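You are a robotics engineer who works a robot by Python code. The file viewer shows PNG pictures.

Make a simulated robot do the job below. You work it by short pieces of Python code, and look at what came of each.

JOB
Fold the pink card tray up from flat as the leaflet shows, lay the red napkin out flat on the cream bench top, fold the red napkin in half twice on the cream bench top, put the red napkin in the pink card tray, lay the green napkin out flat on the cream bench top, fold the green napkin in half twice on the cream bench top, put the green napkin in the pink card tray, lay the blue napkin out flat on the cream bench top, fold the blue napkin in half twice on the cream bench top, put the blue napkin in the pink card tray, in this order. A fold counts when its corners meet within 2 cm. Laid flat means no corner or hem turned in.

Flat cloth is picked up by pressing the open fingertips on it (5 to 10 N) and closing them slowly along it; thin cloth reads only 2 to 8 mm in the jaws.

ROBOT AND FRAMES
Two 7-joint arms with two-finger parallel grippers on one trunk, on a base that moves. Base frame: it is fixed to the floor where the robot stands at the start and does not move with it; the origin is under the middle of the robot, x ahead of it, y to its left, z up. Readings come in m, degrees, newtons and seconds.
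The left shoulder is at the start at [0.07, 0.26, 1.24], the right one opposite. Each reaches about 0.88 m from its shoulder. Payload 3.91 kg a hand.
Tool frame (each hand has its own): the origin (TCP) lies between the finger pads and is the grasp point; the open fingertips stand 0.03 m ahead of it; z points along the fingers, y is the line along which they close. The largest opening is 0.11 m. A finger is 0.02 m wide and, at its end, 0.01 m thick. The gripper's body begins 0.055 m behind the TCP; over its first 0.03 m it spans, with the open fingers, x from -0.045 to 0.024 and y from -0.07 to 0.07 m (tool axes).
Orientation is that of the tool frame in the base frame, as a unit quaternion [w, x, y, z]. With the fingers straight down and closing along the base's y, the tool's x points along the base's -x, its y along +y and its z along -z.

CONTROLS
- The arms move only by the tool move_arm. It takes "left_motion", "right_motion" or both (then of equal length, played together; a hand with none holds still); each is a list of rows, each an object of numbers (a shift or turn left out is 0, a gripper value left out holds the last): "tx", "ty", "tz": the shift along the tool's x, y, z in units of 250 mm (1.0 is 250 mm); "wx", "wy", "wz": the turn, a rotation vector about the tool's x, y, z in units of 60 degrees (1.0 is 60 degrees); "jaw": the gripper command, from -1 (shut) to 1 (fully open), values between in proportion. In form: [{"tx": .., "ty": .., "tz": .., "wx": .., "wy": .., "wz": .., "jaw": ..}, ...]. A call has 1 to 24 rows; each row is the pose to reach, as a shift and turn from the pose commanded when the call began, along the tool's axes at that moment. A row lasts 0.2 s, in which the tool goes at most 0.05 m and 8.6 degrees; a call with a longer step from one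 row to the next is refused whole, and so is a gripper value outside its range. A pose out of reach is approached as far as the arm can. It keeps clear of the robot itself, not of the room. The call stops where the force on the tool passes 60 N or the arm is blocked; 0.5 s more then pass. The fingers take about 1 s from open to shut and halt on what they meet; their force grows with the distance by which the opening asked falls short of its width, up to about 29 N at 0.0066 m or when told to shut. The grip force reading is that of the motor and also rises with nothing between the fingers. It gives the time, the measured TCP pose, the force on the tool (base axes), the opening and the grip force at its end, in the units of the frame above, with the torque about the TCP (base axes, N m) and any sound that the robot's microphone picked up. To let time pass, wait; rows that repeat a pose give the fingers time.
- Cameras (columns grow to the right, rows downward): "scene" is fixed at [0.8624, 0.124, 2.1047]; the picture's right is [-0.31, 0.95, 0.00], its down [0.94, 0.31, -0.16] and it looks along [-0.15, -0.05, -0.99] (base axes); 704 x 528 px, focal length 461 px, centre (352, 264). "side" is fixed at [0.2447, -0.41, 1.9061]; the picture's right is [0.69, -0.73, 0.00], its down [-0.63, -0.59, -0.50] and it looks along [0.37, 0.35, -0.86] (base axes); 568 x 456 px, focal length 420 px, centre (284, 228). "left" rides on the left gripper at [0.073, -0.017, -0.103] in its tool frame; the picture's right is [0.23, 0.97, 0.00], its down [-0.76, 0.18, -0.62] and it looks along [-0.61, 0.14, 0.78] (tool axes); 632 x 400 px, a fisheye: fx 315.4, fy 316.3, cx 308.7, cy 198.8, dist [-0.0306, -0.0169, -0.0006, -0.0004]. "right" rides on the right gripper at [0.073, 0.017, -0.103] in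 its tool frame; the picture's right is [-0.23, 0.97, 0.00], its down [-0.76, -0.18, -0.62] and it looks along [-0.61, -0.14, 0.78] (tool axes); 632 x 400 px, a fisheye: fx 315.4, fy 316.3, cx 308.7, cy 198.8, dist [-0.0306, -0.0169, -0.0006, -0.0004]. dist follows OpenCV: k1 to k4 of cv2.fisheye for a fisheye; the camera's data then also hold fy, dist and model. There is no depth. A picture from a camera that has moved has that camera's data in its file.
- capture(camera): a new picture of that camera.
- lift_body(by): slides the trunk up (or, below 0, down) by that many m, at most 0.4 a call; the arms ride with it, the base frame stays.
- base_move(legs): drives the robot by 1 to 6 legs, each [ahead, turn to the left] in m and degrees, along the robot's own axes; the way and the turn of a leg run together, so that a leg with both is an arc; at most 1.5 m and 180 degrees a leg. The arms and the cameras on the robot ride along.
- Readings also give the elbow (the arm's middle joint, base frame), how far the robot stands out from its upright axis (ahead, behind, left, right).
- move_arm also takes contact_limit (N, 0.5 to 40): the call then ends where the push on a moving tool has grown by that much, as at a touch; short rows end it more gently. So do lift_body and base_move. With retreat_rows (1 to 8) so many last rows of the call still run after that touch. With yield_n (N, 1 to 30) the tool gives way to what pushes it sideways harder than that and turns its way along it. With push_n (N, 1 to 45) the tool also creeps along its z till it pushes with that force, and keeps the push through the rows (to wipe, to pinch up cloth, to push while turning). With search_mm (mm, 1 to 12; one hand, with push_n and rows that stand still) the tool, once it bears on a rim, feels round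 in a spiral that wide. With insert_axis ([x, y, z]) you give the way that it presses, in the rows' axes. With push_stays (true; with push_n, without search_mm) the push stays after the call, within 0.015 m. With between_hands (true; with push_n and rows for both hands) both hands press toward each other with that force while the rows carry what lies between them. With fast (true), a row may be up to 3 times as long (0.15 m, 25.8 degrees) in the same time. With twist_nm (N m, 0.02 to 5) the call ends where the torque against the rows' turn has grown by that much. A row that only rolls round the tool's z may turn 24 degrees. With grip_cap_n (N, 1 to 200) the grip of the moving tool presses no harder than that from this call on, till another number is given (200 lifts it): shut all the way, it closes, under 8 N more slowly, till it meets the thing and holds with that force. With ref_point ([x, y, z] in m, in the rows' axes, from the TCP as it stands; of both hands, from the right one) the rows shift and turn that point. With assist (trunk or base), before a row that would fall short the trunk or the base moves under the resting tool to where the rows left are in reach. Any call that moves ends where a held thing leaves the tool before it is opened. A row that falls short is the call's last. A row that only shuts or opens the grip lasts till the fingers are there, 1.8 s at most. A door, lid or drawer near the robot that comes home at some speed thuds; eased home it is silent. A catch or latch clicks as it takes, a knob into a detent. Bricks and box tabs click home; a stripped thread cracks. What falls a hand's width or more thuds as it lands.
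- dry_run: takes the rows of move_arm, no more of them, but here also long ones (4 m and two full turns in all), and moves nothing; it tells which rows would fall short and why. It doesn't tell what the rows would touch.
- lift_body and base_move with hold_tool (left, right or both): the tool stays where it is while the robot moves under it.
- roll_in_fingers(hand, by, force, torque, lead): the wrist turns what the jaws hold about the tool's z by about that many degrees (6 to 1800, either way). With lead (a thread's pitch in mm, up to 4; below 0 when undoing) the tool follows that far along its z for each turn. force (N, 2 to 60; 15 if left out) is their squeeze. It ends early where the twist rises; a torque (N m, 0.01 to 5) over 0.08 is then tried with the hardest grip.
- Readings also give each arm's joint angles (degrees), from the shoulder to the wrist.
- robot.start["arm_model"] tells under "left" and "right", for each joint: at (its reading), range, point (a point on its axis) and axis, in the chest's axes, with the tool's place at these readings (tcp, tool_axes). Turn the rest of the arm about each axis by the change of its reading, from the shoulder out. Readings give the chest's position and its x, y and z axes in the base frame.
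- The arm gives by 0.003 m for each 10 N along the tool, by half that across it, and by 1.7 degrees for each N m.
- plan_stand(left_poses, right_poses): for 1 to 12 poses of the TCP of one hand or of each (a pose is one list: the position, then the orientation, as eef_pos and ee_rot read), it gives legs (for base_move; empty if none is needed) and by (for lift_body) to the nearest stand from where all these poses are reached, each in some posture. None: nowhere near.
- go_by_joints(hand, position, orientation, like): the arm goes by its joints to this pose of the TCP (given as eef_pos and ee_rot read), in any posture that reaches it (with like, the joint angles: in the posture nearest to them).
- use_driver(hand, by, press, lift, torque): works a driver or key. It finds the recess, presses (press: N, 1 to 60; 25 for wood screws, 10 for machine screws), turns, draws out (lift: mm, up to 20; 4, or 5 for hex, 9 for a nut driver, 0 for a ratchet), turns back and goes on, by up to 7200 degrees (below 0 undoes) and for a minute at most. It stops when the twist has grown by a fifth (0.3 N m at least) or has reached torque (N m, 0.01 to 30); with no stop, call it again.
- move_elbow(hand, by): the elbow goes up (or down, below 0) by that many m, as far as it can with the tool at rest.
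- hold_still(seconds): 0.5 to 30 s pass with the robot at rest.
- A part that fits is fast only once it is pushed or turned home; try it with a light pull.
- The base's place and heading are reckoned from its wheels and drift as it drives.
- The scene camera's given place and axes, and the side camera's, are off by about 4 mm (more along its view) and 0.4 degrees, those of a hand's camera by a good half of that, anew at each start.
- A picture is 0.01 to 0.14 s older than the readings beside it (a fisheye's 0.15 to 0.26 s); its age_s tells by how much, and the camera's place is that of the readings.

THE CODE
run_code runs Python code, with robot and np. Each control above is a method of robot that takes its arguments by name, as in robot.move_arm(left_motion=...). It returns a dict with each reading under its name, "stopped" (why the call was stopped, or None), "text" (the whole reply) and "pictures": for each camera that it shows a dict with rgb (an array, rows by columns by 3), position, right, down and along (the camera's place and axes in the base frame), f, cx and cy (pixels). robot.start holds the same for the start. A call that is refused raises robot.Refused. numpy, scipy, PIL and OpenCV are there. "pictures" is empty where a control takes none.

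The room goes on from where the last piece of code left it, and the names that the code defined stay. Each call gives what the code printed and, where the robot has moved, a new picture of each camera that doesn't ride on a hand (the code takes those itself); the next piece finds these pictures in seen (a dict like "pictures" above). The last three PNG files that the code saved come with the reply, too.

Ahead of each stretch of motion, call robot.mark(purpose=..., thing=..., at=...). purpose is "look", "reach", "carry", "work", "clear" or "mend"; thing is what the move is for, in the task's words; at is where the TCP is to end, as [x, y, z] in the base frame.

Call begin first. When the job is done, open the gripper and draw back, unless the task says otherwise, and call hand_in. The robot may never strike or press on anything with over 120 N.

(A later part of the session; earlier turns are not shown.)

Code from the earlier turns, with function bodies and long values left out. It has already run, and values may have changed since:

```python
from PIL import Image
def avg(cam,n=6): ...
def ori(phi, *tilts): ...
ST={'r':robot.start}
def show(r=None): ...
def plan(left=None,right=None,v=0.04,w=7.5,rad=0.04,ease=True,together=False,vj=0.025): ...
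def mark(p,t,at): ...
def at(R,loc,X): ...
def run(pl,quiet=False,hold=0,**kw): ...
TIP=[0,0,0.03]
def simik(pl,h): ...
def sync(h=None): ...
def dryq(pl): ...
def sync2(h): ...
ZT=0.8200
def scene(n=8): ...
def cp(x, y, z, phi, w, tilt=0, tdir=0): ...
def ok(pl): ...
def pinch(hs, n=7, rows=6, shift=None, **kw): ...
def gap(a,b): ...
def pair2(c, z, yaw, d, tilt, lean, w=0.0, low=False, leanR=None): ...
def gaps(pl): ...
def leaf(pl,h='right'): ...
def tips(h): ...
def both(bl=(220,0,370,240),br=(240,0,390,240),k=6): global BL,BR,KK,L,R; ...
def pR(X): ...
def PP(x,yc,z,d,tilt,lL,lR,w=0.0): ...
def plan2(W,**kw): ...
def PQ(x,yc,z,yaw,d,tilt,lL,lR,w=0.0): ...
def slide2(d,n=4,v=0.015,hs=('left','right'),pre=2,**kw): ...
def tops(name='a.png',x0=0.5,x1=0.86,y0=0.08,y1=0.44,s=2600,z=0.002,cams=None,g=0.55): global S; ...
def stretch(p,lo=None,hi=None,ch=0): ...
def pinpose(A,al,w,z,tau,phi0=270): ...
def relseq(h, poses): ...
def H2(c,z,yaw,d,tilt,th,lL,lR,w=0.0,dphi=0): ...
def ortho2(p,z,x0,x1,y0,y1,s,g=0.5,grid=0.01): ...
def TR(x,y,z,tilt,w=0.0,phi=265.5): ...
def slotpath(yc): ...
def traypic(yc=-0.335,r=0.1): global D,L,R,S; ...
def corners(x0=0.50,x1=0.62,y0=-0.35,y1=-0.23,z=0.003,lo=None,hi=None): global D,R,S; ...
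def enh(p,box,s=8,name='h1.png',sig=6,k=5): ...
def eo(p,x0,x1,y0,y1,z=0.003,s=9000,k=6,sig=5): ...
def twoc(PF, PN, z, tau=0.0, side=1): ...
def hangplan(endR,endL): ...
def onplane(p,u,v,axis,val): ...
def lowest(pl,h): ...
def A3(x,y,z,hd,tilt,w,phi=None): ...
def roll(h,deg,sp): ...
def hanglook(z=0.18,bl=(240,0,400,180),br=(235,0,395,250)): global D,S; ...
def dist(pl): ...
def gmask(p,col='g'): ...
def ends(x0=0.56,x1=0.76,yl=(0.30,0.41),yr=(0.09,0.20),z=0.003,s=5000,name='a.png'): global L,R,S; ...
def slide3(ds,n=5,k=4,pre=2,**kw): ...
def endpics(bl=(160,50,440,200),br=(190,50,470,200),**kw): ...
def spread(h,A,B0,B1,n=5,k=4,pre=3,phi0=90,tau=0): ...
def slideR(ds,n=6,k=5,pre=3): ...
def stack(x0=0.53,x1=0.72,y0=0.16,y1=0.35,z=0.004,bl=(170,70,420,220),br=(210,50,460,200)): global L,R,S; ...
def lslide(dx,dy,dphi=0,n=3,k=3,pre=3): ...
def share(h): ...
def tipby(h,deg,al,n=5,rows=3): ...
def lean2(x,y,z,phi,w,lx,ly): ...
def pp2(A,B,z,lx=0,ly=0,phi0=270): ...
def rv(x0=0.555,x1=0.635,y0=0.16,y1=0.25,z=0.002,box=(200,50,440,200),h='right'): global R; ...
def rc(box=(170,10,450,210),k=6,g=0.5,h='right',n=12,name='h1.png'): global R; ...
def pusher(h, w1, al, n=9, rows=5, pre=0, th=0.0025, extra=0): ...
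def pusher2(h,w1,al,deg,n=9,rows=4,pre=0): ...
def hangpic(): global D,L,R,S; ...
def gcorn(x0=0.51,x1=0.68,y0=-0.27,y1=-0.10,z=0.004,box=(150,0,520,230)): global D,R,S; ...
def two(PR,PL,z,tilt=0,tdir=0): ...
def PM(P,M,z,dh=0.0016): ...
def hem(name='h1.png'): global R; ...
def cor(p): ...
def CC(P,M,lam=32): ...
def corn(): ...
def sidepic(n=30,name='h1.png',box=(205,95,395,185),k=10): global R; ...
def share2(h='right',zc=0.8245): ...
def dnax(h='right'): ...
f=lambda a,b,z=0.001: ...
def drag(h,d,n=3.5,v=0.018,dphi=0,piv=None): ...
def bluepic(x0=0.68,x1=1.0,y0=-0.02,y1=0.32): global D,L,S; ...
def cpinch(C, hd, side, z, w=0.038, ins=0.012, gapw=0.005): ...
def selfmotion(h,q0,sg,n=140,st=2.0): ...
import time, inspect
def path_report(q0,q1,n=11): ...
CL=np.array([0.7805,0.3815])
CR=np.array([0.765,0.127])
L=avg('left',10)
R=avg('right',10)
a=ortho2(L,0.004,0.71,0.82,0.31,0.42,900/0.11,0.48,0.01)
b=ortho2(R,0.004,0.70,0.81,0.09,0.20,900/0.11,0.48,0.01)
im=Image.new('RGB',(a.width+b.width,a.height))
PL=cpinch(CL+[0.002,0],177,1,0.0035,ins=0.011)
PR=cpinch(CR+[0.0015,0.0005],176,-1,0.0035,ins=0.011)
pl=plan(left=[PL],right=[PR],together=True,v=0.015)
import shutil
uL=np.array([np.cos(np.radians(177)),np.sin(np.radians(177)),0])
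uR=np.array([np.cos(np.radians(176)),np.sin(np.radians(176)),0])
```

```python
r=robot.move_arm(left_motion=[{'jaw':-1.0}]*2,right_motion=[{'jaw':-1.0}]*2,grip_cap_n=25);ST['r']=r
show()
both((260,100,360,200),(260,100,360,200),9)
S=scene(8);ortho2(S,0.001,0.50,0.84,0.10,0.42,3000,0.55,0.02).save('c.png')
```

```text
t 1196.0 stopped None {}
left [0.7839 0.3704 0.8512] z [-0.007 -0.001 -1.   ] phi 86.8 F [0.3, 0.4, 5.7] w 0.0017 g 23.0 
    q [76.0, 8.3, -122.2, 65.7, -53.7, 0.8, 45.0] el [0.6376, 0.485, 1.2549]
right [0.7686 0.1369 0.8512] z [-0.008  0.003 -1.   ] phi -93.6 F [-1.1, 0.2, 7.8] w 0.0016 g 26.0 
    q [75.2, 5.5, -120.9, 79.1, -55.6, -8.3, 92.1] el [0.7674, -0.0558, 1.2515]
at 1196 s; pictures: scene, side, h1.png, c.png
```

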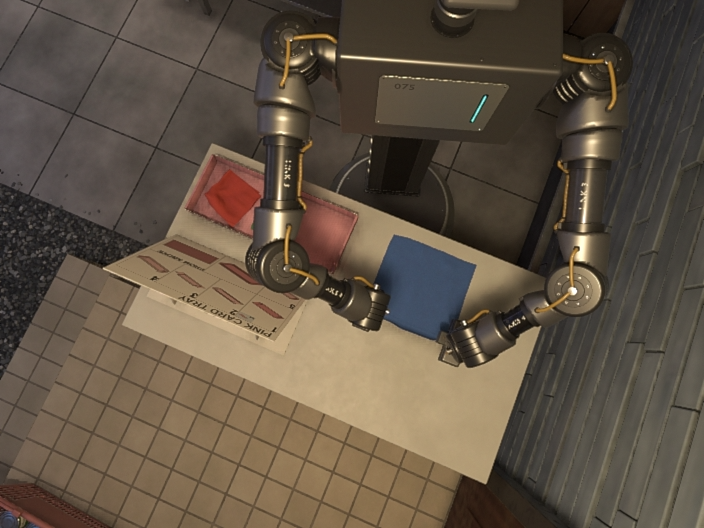

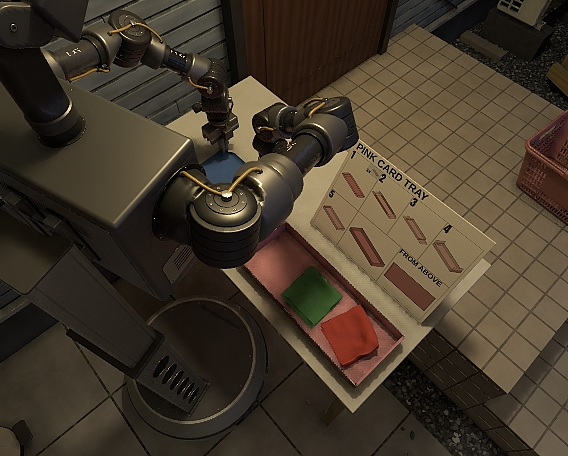

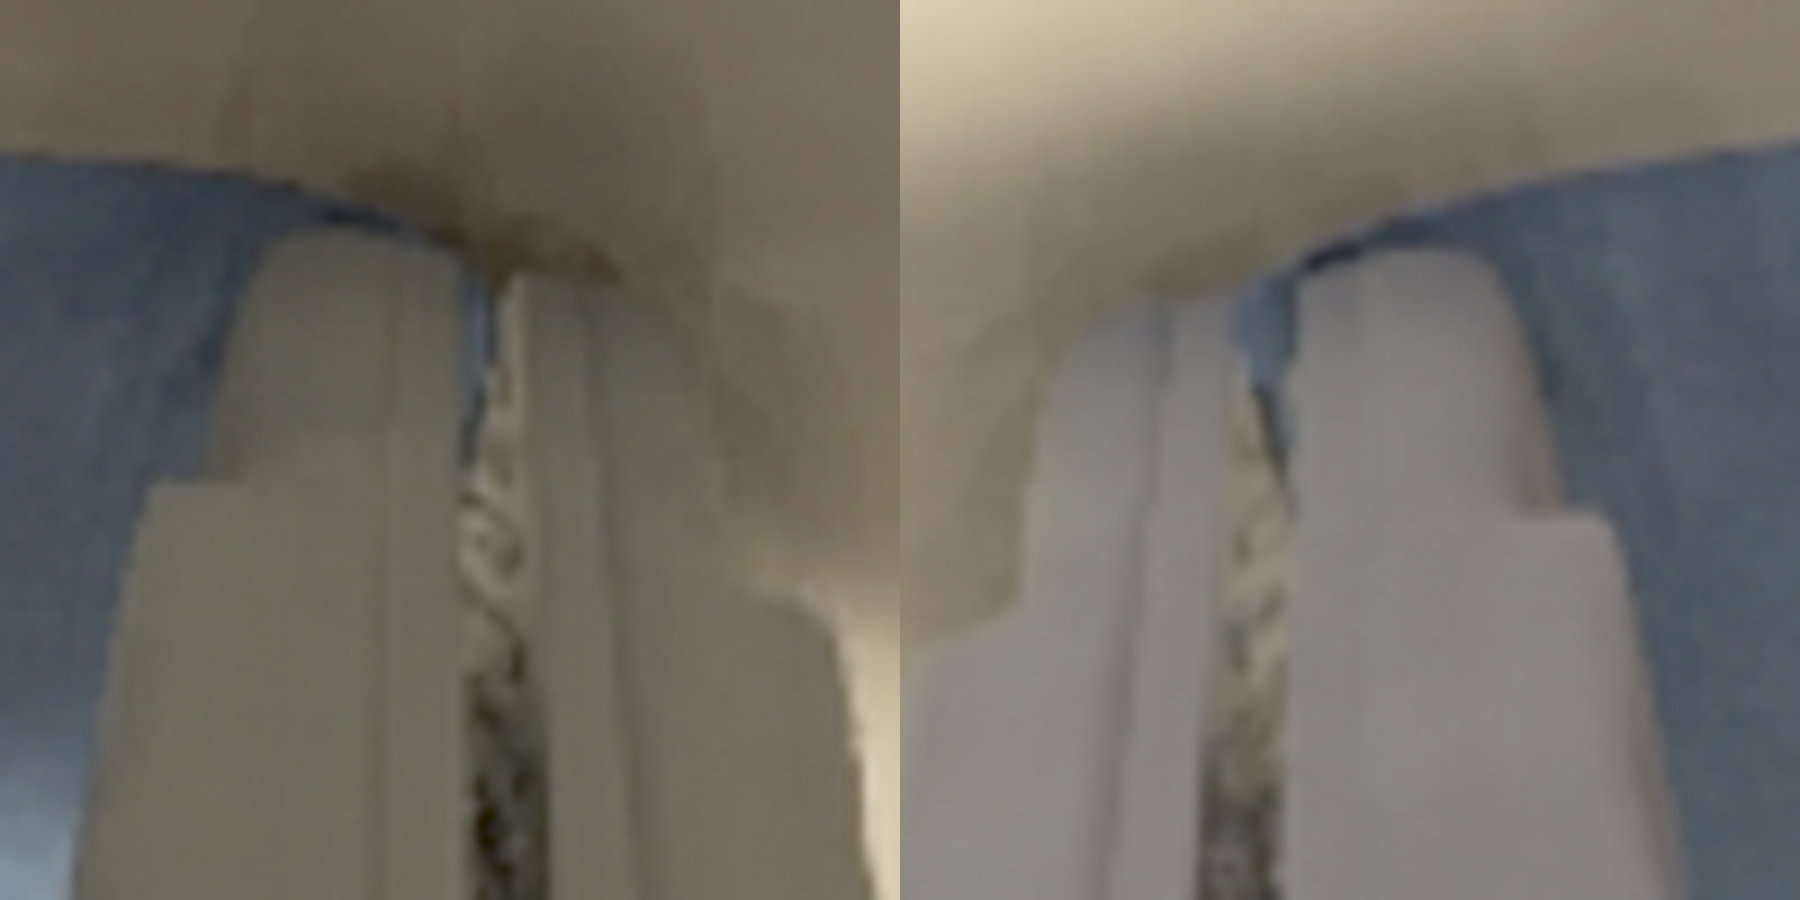

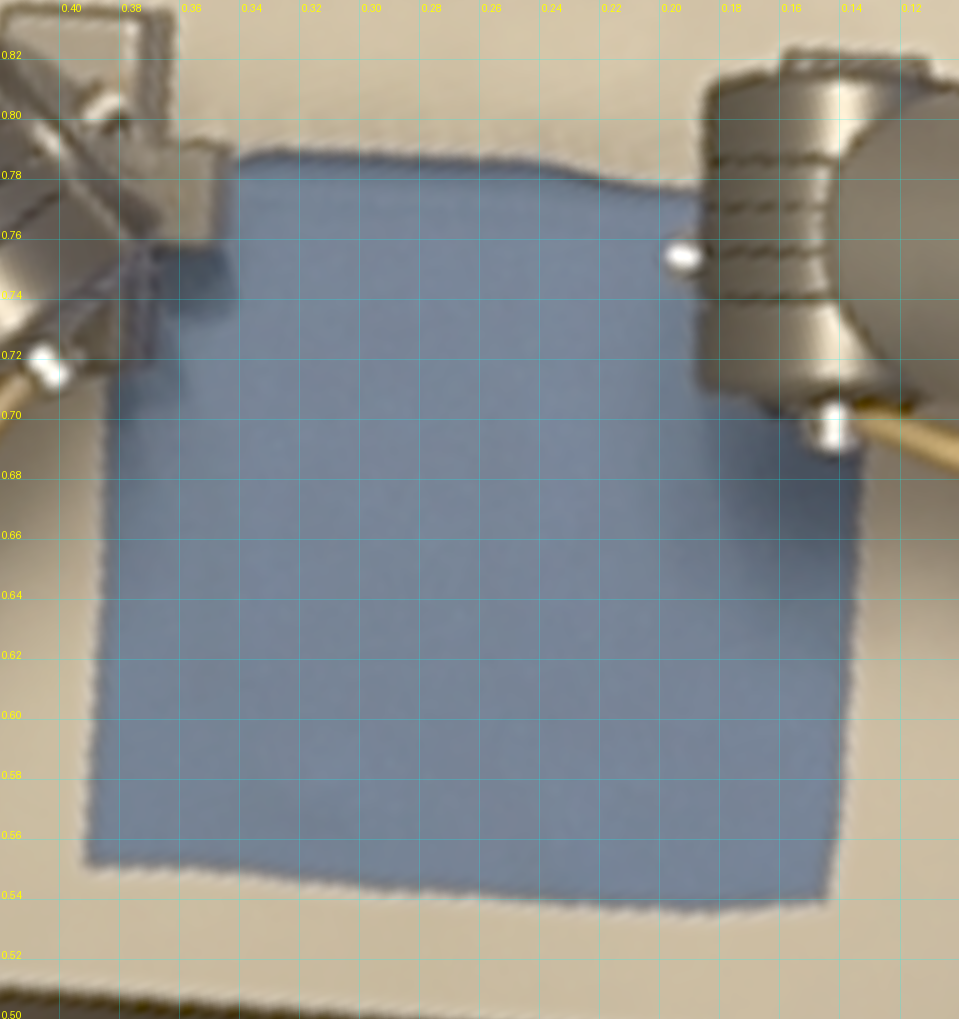

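```python
sync2('left');sync2('right')
def F1(x,z,tilt,d=0.2335,w=0.0,dy=0,yaw=-3.7):
    return pair2((x,0.2537-(x-0.776)*0.06+dy),z,yaw,d,tilt,0,w,leanR=0)
W=[F1(0.790,0.012,0),F1(0.808,0.022,0),F1(0.786,0.05,2),F1(0.748,0.082,3),F1(0.70,0.103,4),F1(0.65,0.08,5),F1(0.603,0.03,4,0.2325)]
pl=plan2(W,v=0.022,rad=0.015)
print(len(pl['left']),dist(pl),gaps(pl),leaf(pl),simik(pl,'left')[0].max())
if ok(pl):
    mark('work','fold the blue napkin in half',W[-1][0][0]);run(pl,grip_cap_n=200)
    time.sleep(0.5)
    L=avg('left',10);R=avg('right',10);S=scene(8)
    a=ortho2(L,0.001,0.54,0.74,0.31,0.42,4500,0.48,0.01)
    b=ortho2(R,0.001,0.54,0.74,0.10,0.21,4500,0.48,0.01)
    c=ortho2(S,0.001,0.54,0.74,0.19,0.35,4500,0.55,0.01)
    im=Image.new('RGB',(a.width+b.width+c.width,a.height));im.paste(a,(0,0));im.paste(c,(a.width,0));im.paste(b,(a.width+c.width,0));im.save('a.png')
    both((180,40,500,240),(120,40,440,240),3)
    print(tips('left'),tips('right'))
```

```text
15 [0.234 0.233 0.234 0.234 0.234 0.234 0.234 0.234 0.234 0.233 0.233 0.233 0.233 0.233 0.233] 0.142 0.167 0.59
t 1199.6 stopped None {}
left [0.6094 0.3806 0.8785] z [ 0.075 -0.007 -0.997] phi 86.5 F [-0.4, 0.7, 0.1] w 0.0017 g 23.7 
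    q [75.3, 25.7, -122.7, 113.1, -55.7, -30.7, 65.5] el [0.5864, 0.5884, 1.2616]
right [0.5936 0.1483 0.879 ] z [ 0.073 -0.011 -0.997] phi -94.1 F [0.5, -0.4, -0.3] w 0.0016 g 26.3 
    q [72.0, -4.9, -121.5, 107.8, -69.8, -28.8, 131.2] el [0.7426, 0.0094, 1.2362]
[0.6116 0.3804 0.8486] [0.5958 0.148  0.8491]
at 1200 s; pictures: scene, side, a.png, h1.png
```

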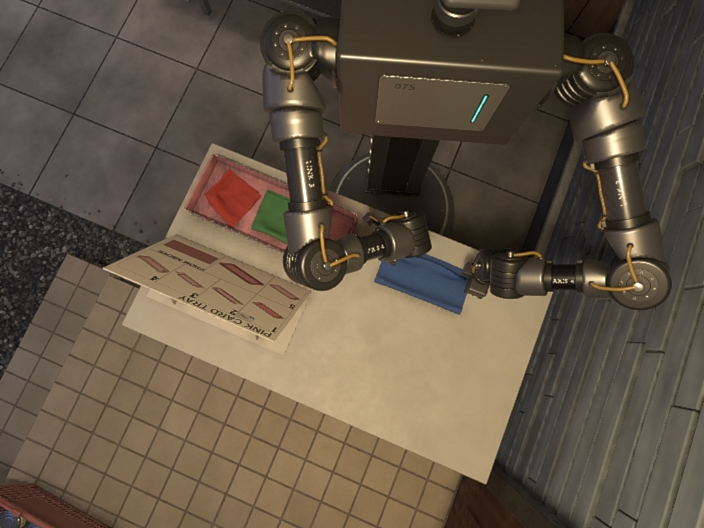

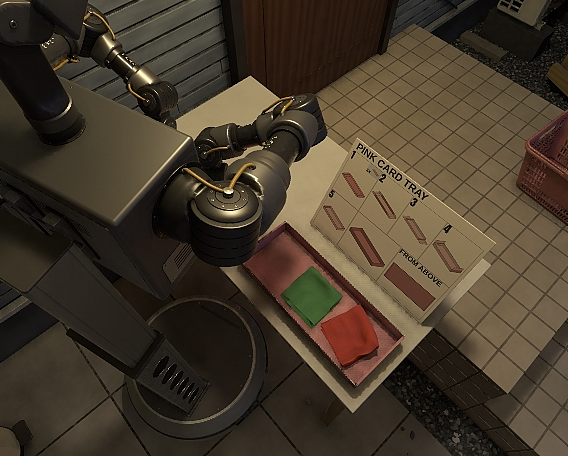

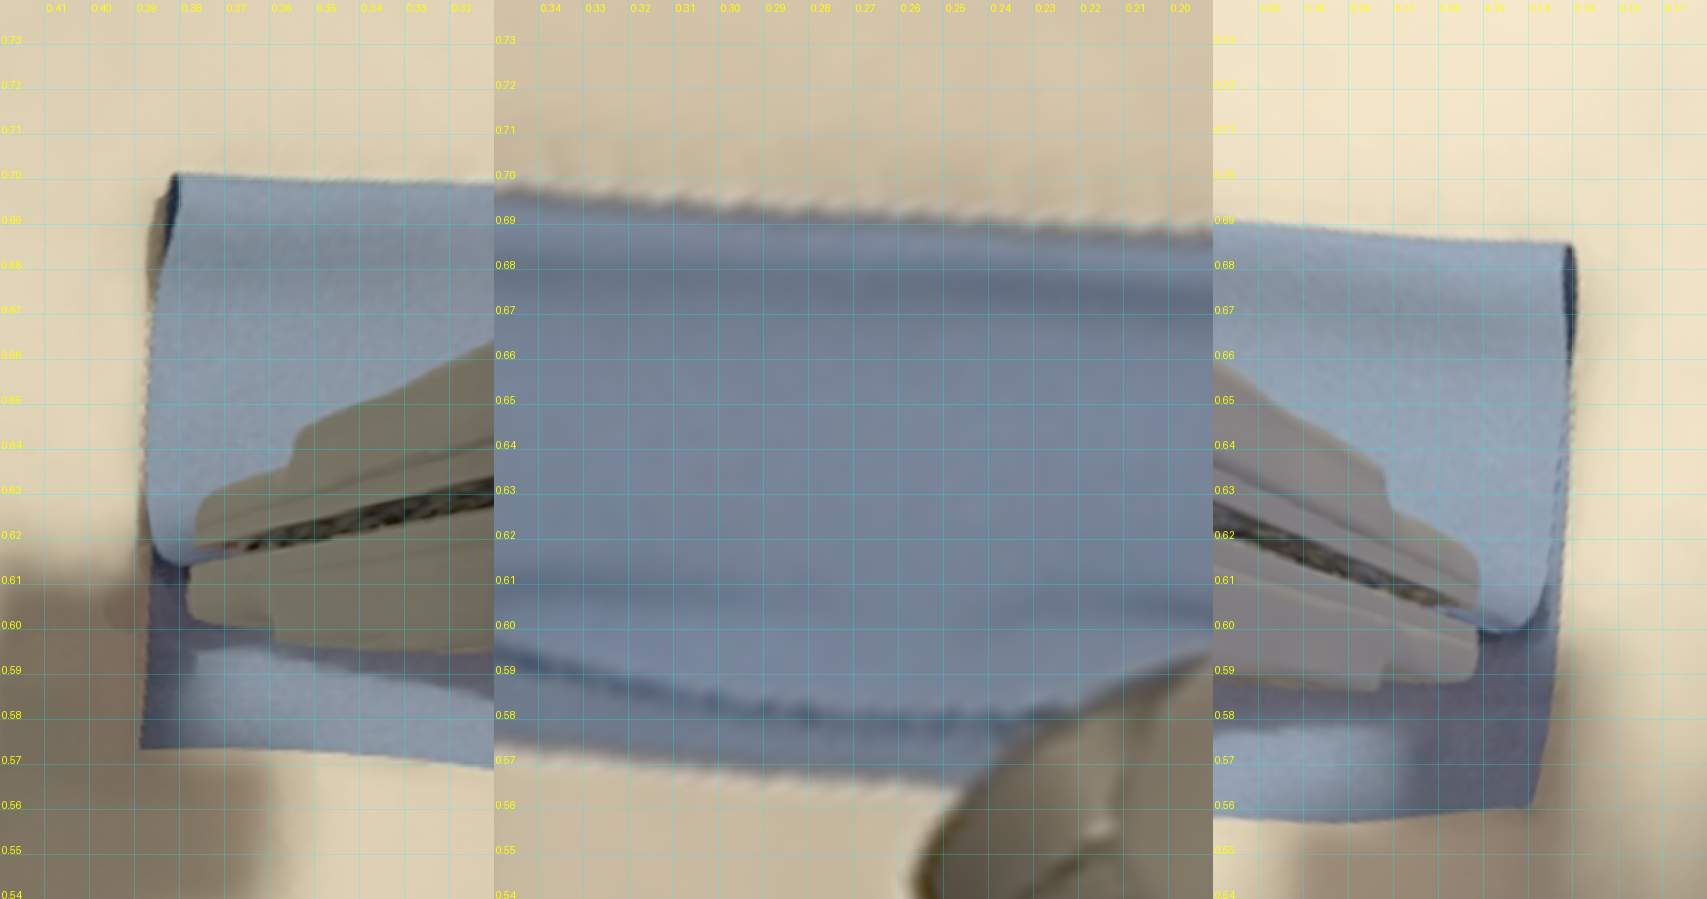

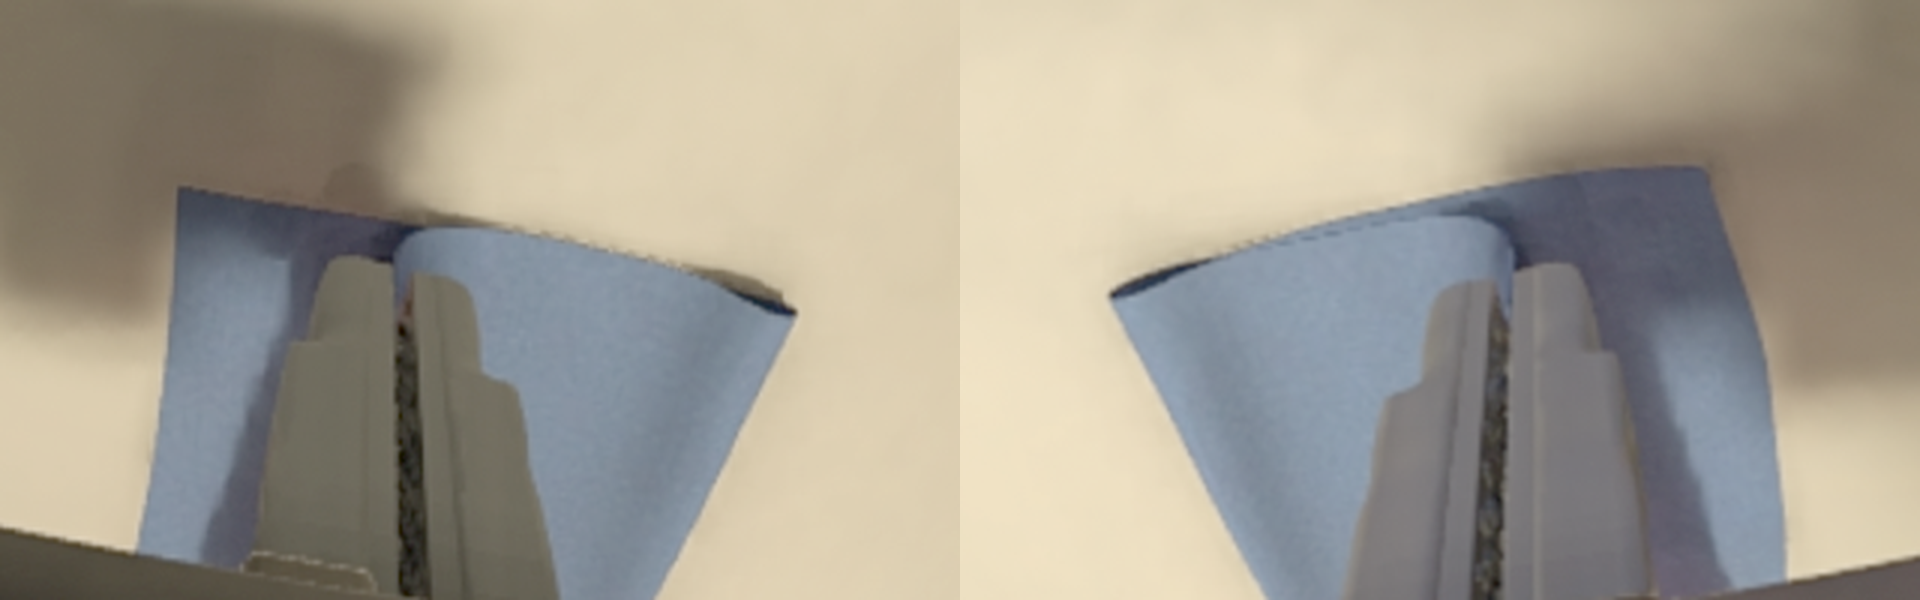

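```python
def F2(x,z,tilt,d=0.231,w=0.0): return pair2((x,0.262-(x-0.589)*0.06),z,-3.3,d,tilt,0,w,leanR=0)
W=[F2(0.593,0.017,4),F2(0.589,0.0085,4)]
pl=plan2(W,v=0.010,rad=0.005)
if ok(pl):
    mark('work','fold the blue napkin in half',W[-1][0][0]);run(pl,quiet=True)
    print(tips('left'),tips('right'))
    W=[F2(0.582,0.008,3,w=0.02),F2(0.570,0.0065,0,w=0.024),F2(0.553,0.0062,-1,w=0.024)]
    pl=plan2(W,v=0.007,vj=0.01,ease=False)
    if ok(pl):
        mark('clear','blue napkin',W[-1][0][0]);run(pl)
    L=avg('left',10);R=avg('right',10);S=scene(8)
    a=ortho2(L,0.001,0.53,0.73,0.31,0.42,4500,0.48,0.01)
    b=ortho2(R,0.001,0.53,0.73,0.10,0.21,4500,0.48,0.01)
    c=ortho2(S,0.001,0.53,0.73,0.19,0.35,4500,0.55,0.01)
    im=Image.new('RGB',(a.width+b.width+c.width,a.height));im.paste(a,(0,0));im.paste(c,(a.width,0));im.paste(b,(a.width+c.width,0));im.save('a.png')
    both((260,60,560,240),(70,60,370,240),3)
    print(tips('left'),tips('right'))
```

```text
[0.5963 0.3785 0.8255] [0.5851 0.1477 0.8288]
t 1202.7 stopped None {}
left [0.5598 0.3794 0.8535] z [-0.013  0.002 -1.   ] phi 87.0 F [-0.3, 0.8, 0.3] w 0.0242 g 0.2 
    q [71.4, 25.4, -124.9, 114.1, -56.0, -31.4, 67.8] el [0.5772, 0.5891, 1.2393]
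right [0.5482 0.1491 0.8559] z [-0.013  0.002 -1.   ] phi -93.6 F [0.0, 0.7, 0.3] w 0.0235 g 0.0 
    q [67.1, -5.9, -122.8, 106.9, -66.7, -29.7, 130.0] el [0.7249, 0.0103, 1.2067]
[0.5594 0.3795 0.8235] [0.5478 0.1492 0.8259]
at 1203 s; pictures: scene, side, a.png, h1.png
```

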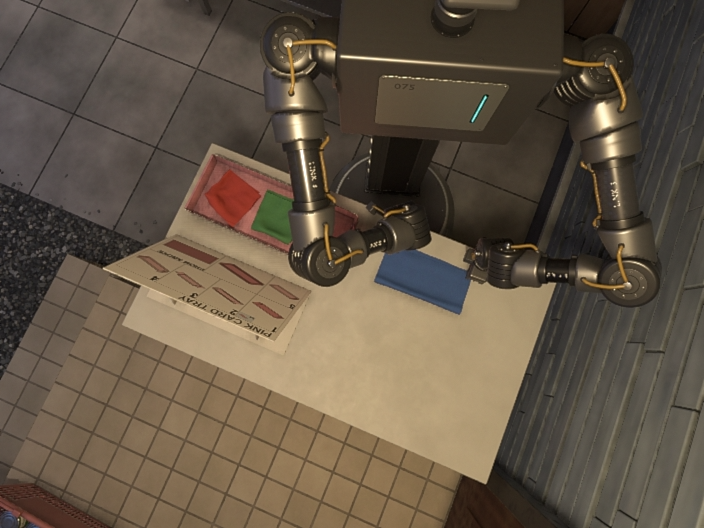

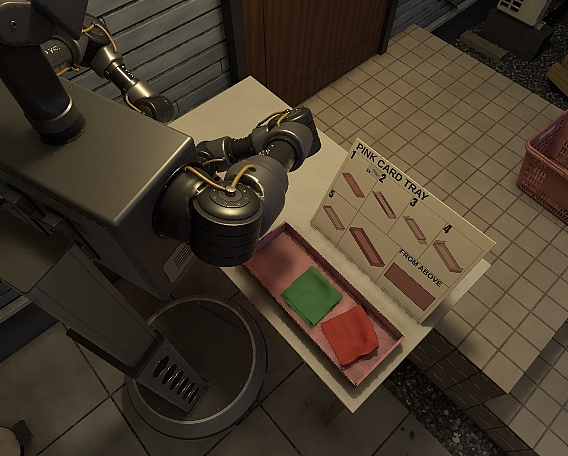

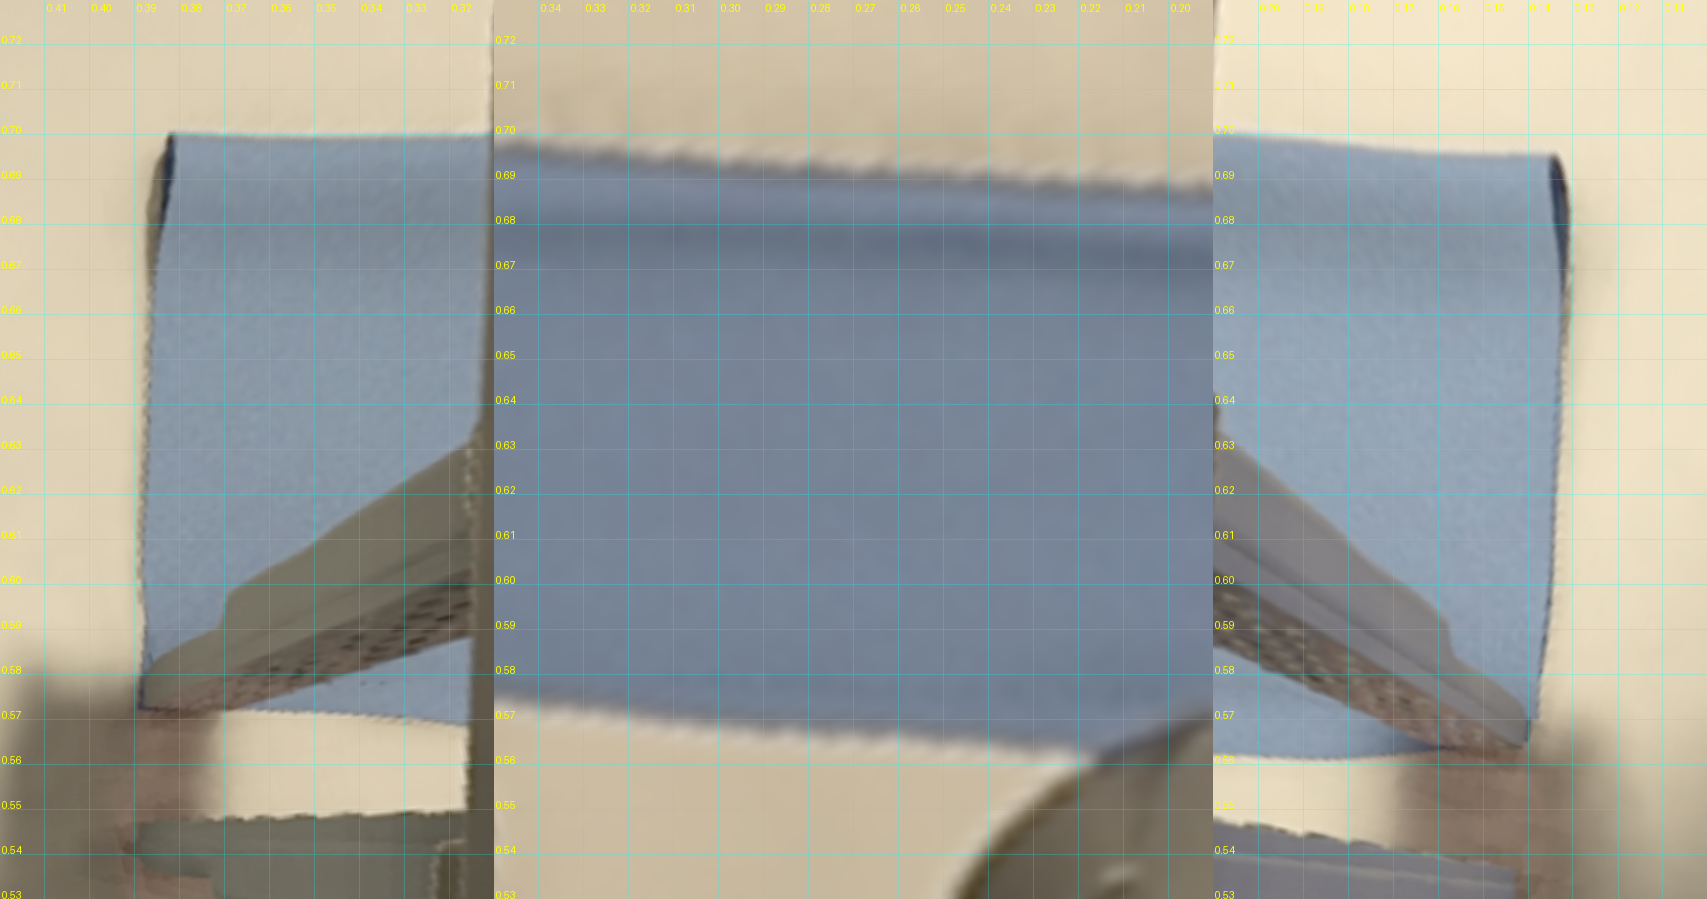

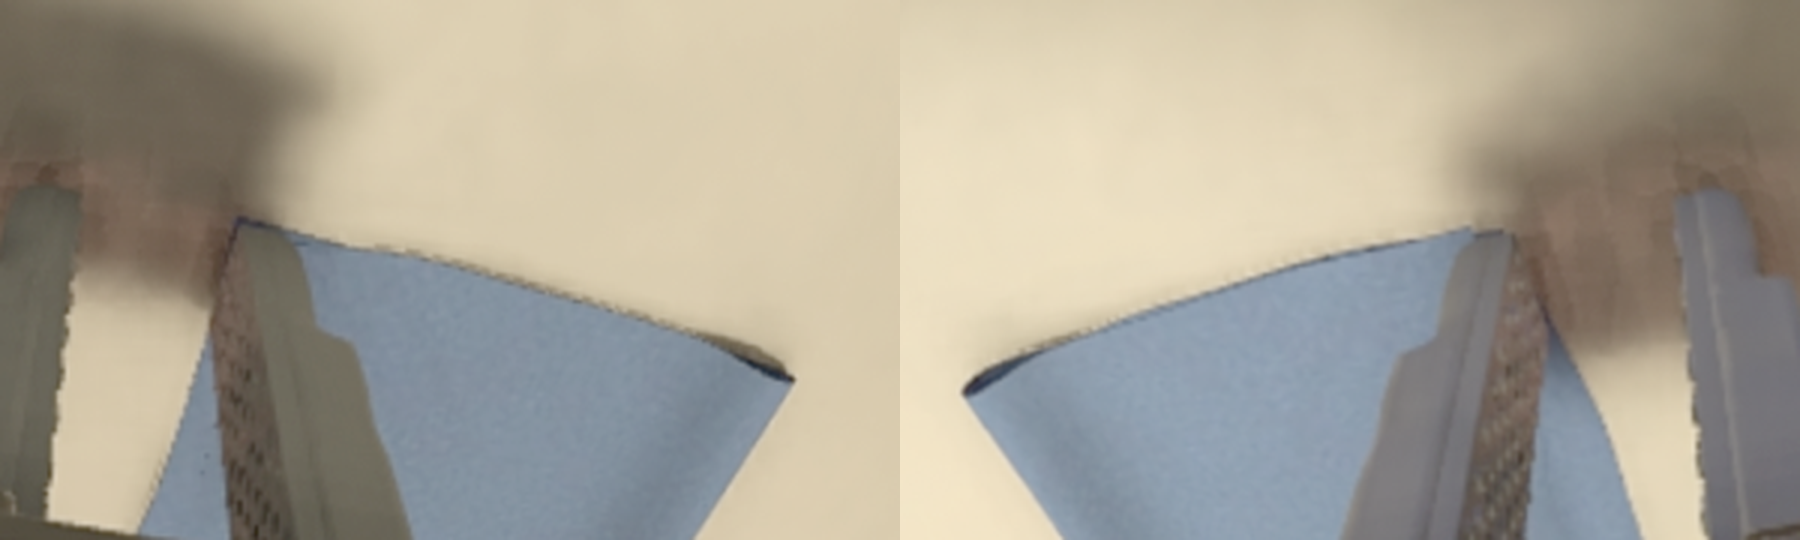

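```python
def HP(x,y,z,phi,lx,ly,w=0.0):
    # tip at (x,y,z); fingers lean lx deg toward +x and ly deg toward +y
    Rr=ori(phi,(np.array([0,1.,0]),-lx),(np.array([1.,0,0]),ly))
    return (at(Rr,TIP,np.array([x,y,ZT+z])),Rr,w)
print(HP(0.6,0.2,0.01,0,20,10)[1].apply([0,0,1]))
def trial(WL,WR):
    pl={'left':WL,'right':WR}
    t=dryq(pl)
    import re
    t=' | '.join(re.sub(r'; (another|with assist|the last|no clear).*','',l) for l in t.split('\n'))
    return t[:300]+'  gap '+str([round(gap(a,b),3) for a,b in zip(WL,WR)])
for phiL in (-4,10,150,162):
  for lL,lR in ((0,-26),(8,-18),(0,-17)):
    WL=[HP(0.60,0.33,0.06,(86+phiL)/2,0,0),HP(0.585,0.2,0.05,phiL,lL,0),HP(0.574,0.157,0.003,phiL,lL,0,0.04),HP(0.578,0.26,0.10,phiL,lL,-5),HP(0.585,0.37,0.01,phiL,lL,0)]
    WR=[HP(0.66,0.14,0.06,310,-8,0),HP(0.69,0.14,0.05,356,lR,0),HP(0.675,0.15,0.003,356,lR,0,0.04),HP(0.68,0.255,0.10,356,lR,8),HP(0.686,0.365,0.01,356,lR,17)]
    print(phiL,lL,lR,trial(WL,WR))
```

```text
[ 0.342   0.1632 -0.9254]
-4 0 -26 right hand would fall short: row 5 (row 5: the arm would meet the robot's body; short by 0.013 m and 1.0 degrees  gap [np.float64(0.076), np.float64(0.021), np.float64(0.014), np.float64(0.013), np.float64(0.01)]
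-4 8 -18 every row is in reach  gap [np.float64(0.076), np.float64(0.027), np.float64(0.02), np.float64(0.02), np.float64(0.017)]
-4 0 -17 every row is in reach  gap [np.float64(0.076), np.float64(0.004), np.float64(0.004), np.float64(0.001), np.float64(0.001)]
10 0 -26 right hand would fall short: row 5 (row 5: the arm would meet the robot's body; short by 0.013 m and 1.0 degrees  gap [np.float64(0.071), np.float64(0.023), np.float64(0.017), np.float64(0.017), np.float64(0.014)]
10 8 -18 every row is in reach  gap [np.float64(0.071), np.float64(0.029), np.float64(0.022), np.float64(0.022), np.float64(0.021)]
10 0 -17 every row is in reach  gap [np.float64(0.071), np.float64(0.006), np.float64(0.001), np.float64(0.002), np.float64(0.003)]
150 0 -26 right hand would fall short: row 5 (row 5: the arm would meet the robot's body; short by 0.013 m and 1.0 degrees  gap [np.float64(0.098), np.float64(0.041), np.float64(0.027), np.float64(0.029), np.float64(0.029)]
150 8 -18 every row is in reach  gap [np.float64(0.098), np.float64(0.04), np.float64(0.026), np.float64(0.03), np.float64(0.03)]
150 0 -17 every row is in reach  gap [np.float64(0.098), np.float64(0.028), np.float64(0.012), np.float64(0.014), np.float64(0.014)]
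162 0 -26 right hand would fall short: row 5 (row 5: the arm would meet the robot's body; short by 0.013 m and 1.0 degrees  gap [np.float64(0.101), np.float64(0.052), np.float64(0.037), np.float64(0.04), np.float64(0.041)]
162 8 -18 left hand would fall short: row 2, 4 (row 2: joint 5, 7 at its end (1 is at the shoulder); short by 0.004 m and 1.0 degrees  gap [np.float64(0.101), np.float64(0.051), np.float64(0.036), np.float64(0.041), np.float64(0.042)]
162 0 -17 every row is in reach  gap [np.float64(0.101), np.float64(0.038), np.float64(0.022), np.float64(0.025), np.float64(0.027)]
at 1203 s; pictures: scene, side
```

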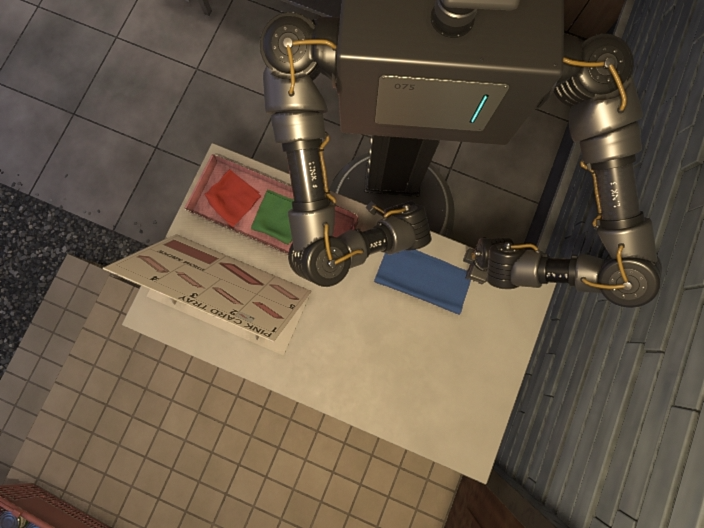

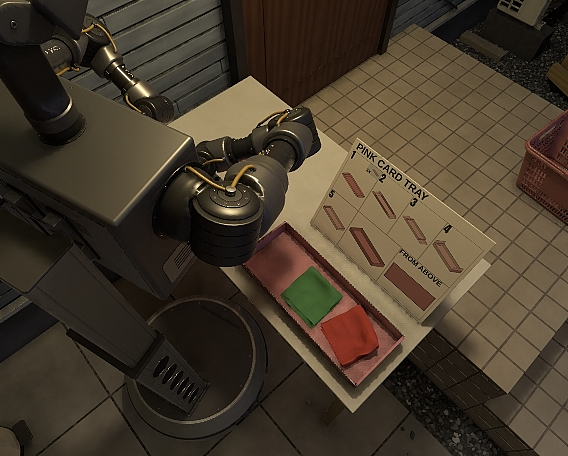

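```python
import re
def dr(h,W):
    t=dryq({h:W});return re.sub(r'; (another|with assist|the last|no clear).*','',t)[:170]
for phi in (356,345,335):
    for ln in (17,24,30):
        for y in (0.368,0.34):
            print('B',phi,ln,y,dr('right',[cp(0.66,0.2,0.06,310,0.04),cp(0.683,y,0.003,phi,0.04,ln,phi-180)]))
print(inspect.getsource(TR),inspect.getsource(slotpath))
# transfer for direction A
def TA(x,y,z,tilt,phi=356,w=0.0): return HP(x,y,z,phi,0,-tilt,w)
print('A(i)',dr('right',[cp(0.64,0.2,0.06,310,0.04),cp(0.63,0.287,0.003,356,0.058),TA(0.625,0.24,0.08,0),TA(0.61,0.12,0.14,-20),TA(0.60,0.06,0.125,-40),TA(0.60,0.01,0.09,-30),TA(0.60,-0.05,0.05,-12),TA(0.60,-0.09,0.01,3)]))
```

```text
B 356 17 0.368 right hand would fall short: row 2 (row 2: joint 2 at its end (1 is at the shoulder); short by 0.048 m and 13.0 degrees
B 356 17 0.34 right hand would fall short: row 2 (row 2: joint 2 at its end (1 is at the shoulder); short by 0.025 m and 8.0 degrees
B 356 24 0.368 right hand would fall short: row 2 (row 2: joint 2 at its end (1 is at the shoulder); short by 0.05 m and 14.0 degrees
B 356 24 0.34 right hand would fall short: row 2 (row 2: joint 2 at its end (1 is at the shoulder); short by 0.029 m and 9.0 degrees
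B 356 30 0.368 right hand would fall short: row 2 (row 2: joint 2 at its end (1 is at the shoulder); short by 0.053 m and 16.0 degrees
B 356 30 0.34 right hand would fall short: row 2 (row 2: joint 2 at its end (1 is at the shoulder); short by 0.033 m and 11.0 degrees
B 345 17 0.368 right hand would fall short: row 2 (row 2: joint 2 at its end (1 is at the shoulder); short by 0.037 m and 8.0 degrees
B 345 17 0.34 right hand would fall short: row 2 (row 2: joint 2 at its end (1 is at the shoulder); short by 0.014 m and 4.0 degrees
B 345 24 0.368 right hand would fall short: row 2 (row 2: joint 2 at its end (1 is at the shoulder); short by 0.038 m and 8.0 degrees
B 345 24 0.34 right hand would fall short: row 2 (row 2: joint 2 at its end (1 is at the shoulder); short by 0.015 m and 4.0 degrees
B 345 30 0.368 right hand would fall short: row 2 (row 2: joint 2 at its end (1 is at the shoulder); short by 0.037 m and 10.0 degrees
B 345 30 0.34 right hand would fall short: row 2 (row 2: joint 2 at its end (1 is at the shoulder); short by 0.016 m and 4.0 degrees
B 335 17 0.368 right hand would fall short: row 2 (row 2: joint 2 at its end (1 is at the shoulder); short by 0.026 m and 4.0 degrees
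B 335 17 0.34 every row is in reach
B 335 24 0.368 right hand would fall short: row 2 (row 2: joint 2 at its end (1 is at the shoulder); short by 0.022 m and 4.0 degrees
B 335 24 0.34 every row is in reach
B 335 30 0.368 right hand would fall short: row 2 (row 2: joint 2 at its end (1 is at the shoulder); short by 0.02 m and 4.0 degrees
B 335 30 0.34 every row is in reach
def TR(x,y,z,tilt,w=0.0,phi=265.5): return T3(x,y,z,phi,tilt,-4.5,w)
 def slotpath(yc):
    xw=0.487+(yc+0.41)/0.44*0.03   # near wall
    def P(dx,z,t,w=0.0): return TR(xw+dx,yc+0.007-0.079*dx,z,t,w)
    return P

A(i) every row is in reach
at 1203 s; pictures: scene, side
```

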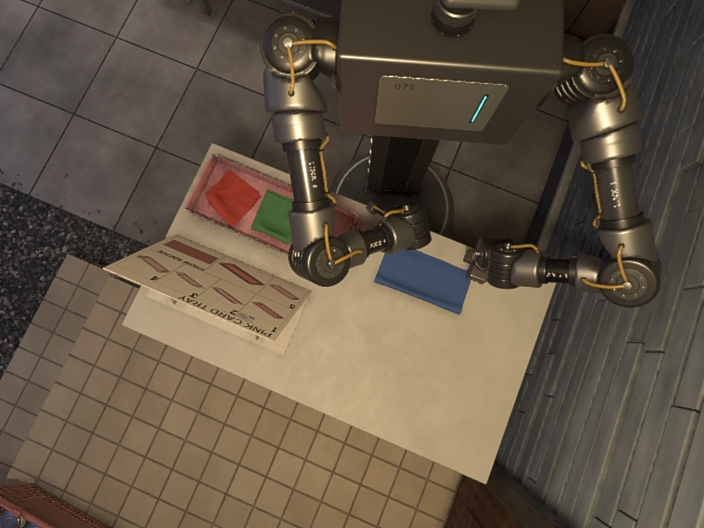

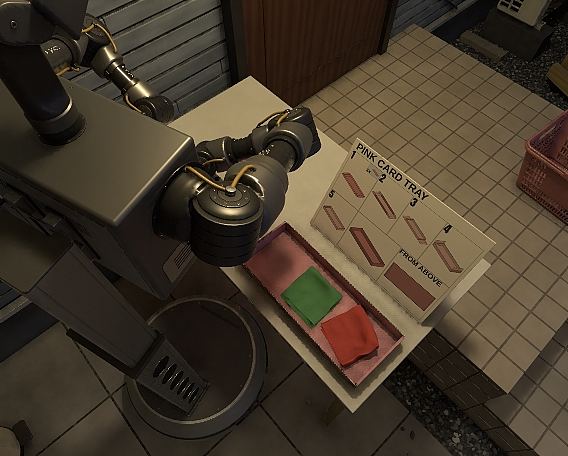

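```python
def PA(yL,yR,z,w,phL=168,lL=0,lR=17,xL=0.5785,xR=0.671):
    return cp(xL,yL,z,phL,w,lL,phL-180) if lL else cp(xL,yL,z,phL,w), cp(xR,yR,z,356,w,lR,176)
for phL in (164,168,172):
  for lL,lR in ((0,17),(0,20),(-3,21),(3,16)):
    a=PA(0.157,0.151,0.03,0.042,phL,lL,lR);b=PA(0.157,0.151,0.003,0.042,phL,lL,lR);c=PA(0.135,0.128,0.003,0.0,phL,lL,lR)
    WL=[cp(0.575,0.33,0.06,120,0.04),cp(0.578,0.22,0.05,phL-10,0.04),a[0],b[0],c[0]]
    WR=[cp(0.62,0.145,0.06,310,0.04,8,176),cp(0.675,0.148,0.05,350,0.042,lR,170),a[1],b[1],c[1]]
    print(phL,lL,lR,trial(WL,WR).replace('np.float64',''))
```

```text
164 0 17 every row is in reach  gap [(0.088), (0.037), (0.016), (0.016), (0.016)]
164 0 20 every row is in reach  gap [(0.088), (0.042), (0.021), (0.021), (0.021)]
164 -3 21 every row is in reach  gap [(0.088), (0.044), (0.018), (0.018), (0.018)]
164 3 16 every row is in reach  gap [(0.088), (0.036), (0.019), (0.019), (0.019)]
168 0 17 every row is in reach  gap [(0.088), (0.04), (0.02), (0.02), (0.02)]
168 0 20 every row is in reach  gap [(0.088), (0.045), (0.025), (0.025), (0.025)]
168 -3 21 every row is in reach  gap [(0.088), (0.046), (0.022), (0.022), (0.022)]
168 3 16 every row is in reach  gap [(0.088), (0.038), (0.024), (0.024), (0.024)]
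172 0 17 left hand would fall short: row 3 (row 3: joint 5, 7 at its end (1 is at the shoulder); short by 0.011 m and 2.0 degrees  gap [(0.088), (0.042), (0.025), (0.025), (0.025)]
172 0 20 left hand would fall short: row 3 (row 3: joint 5, 7 at its end (1 is at the shoulder); short by 0.011 m and 2.0 degrees  gap [(0.088), (0.047), (0.03), (0.03), (0.03)]
172 -3 21 every row is in reach  gap [(0.088), (0.048), (0.027), (0.027), (0.027)]
172 3 16 left hand would fall short: row 3 (row 3: joint 5, 7 at its end (1 is at the shoulder); short by 0.027 m and 5.0 degrees  gap [(0.088), (0.04), (0.028), (0.028), (0.028)]
at 1203 s; pictures: scene, side
```

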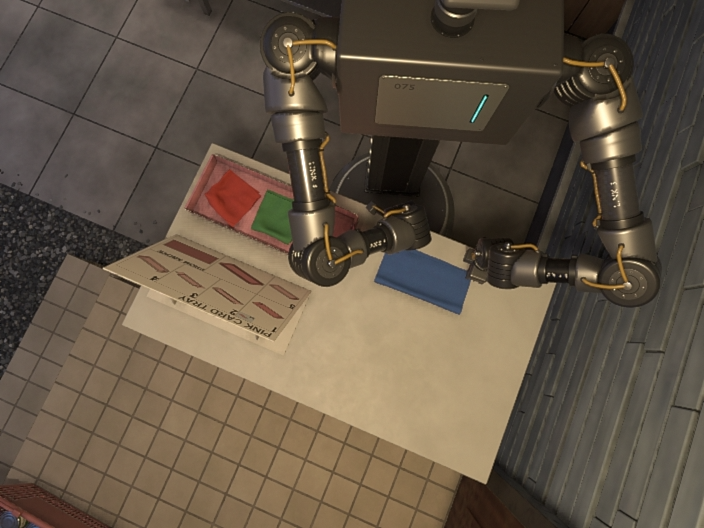

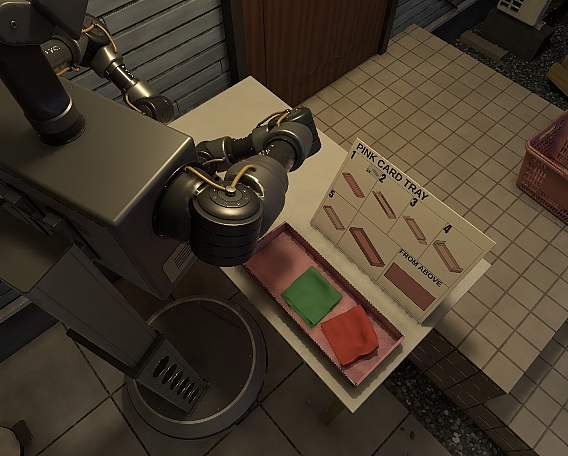

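```python
sync('left');sync('right')
a=PA(0.156,0.150,0.03,0.042,167,0,19)
WL=[cp(0.557,0.379,0.03,89,0.026),cp(0.572,0.33,0.055,118,0.036),cp(0.578,0.225,0.05,155,0.042),a[0]]
WR=[cp(0.547,0.149,0.032,268,0.026),cp(0.615,0.146,0.055,308,0.036,9,176),cp(0.670,0.148,0.05,348,0.042,18,170),a[1]]
pl=plan(left=WL,right=WR,together=True,v=0.035,w=8,rad=0.02)
print(len(pl['left']),gaps(pl),leaf(pl),simik(pl,'left'))
if ok(pl) and gaps(pl)>=0.02:
    mark('reach','blue napkin, corners of its right end',a[0][0]);run(pl)
    L=avg('left',10);R=avg('right',10);S=scene(8)
    a_=ortho2(L,0.002,0.54,0.63,0.11,0.22,8000,0.48,0.01)
    b_=ortho2(R,0.002,0.63,0.72,0.10,0.21,8000,0.48,0.01)
    im=Image.new('RGB',(a_.width+b_.width,a_.height));im.paste(a_,(0,0));im.paste(b_,(a_.width,0));im.save('a.png')
    both((60,30,380,240),(220,30,540,240),3)
    ortho2(S,0.002,0.53,0.73,0.10,0.42,4000,0.55,0.01).save('c.png')
    print(tips('left'),tips('right'))
```

```text
15 0.023 0.207 (array([0.59, 0.58, 0.58, 0.57, 0.56, 0.55, 0.54, 0.52, 0.5 , 0.48, 0.46, 0.44, 0.41, 0.39, 0.38]), array([  65.,   -7., -111.,  100.,  -78.,  -28.,  172.]))
t 1206.3 stopped None {}
left [0.5791 0.1572 0.8815] z [-0.    -0.004 -1.   ] phi 166.9 F [0.7, 0.1, -0.8] w 0.0424 g 0.1 
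    q [65.1, -6.9, -111.1, 100.7, -76.9, -27.6, 172.4] el [0.6312, 0.384, 1.2001]
right [0.6816 0.149  0.8809] z [-0.327  0.016 -0.945] phi -4.4 F [0.1, 0.5, -0.6] w 0.0422 g 0.0 
    q [79.8, 3.1, -127.0, 87.2, -48.5, 10.5, 12.4] el [0.7724, -0.0407, 1.2823]
[0.5791 0.1571 0.8515] [0.6718 0.1495 0.8526]
at 1206 s; pictures: scene, side, a.png, h1.png, c.png
```

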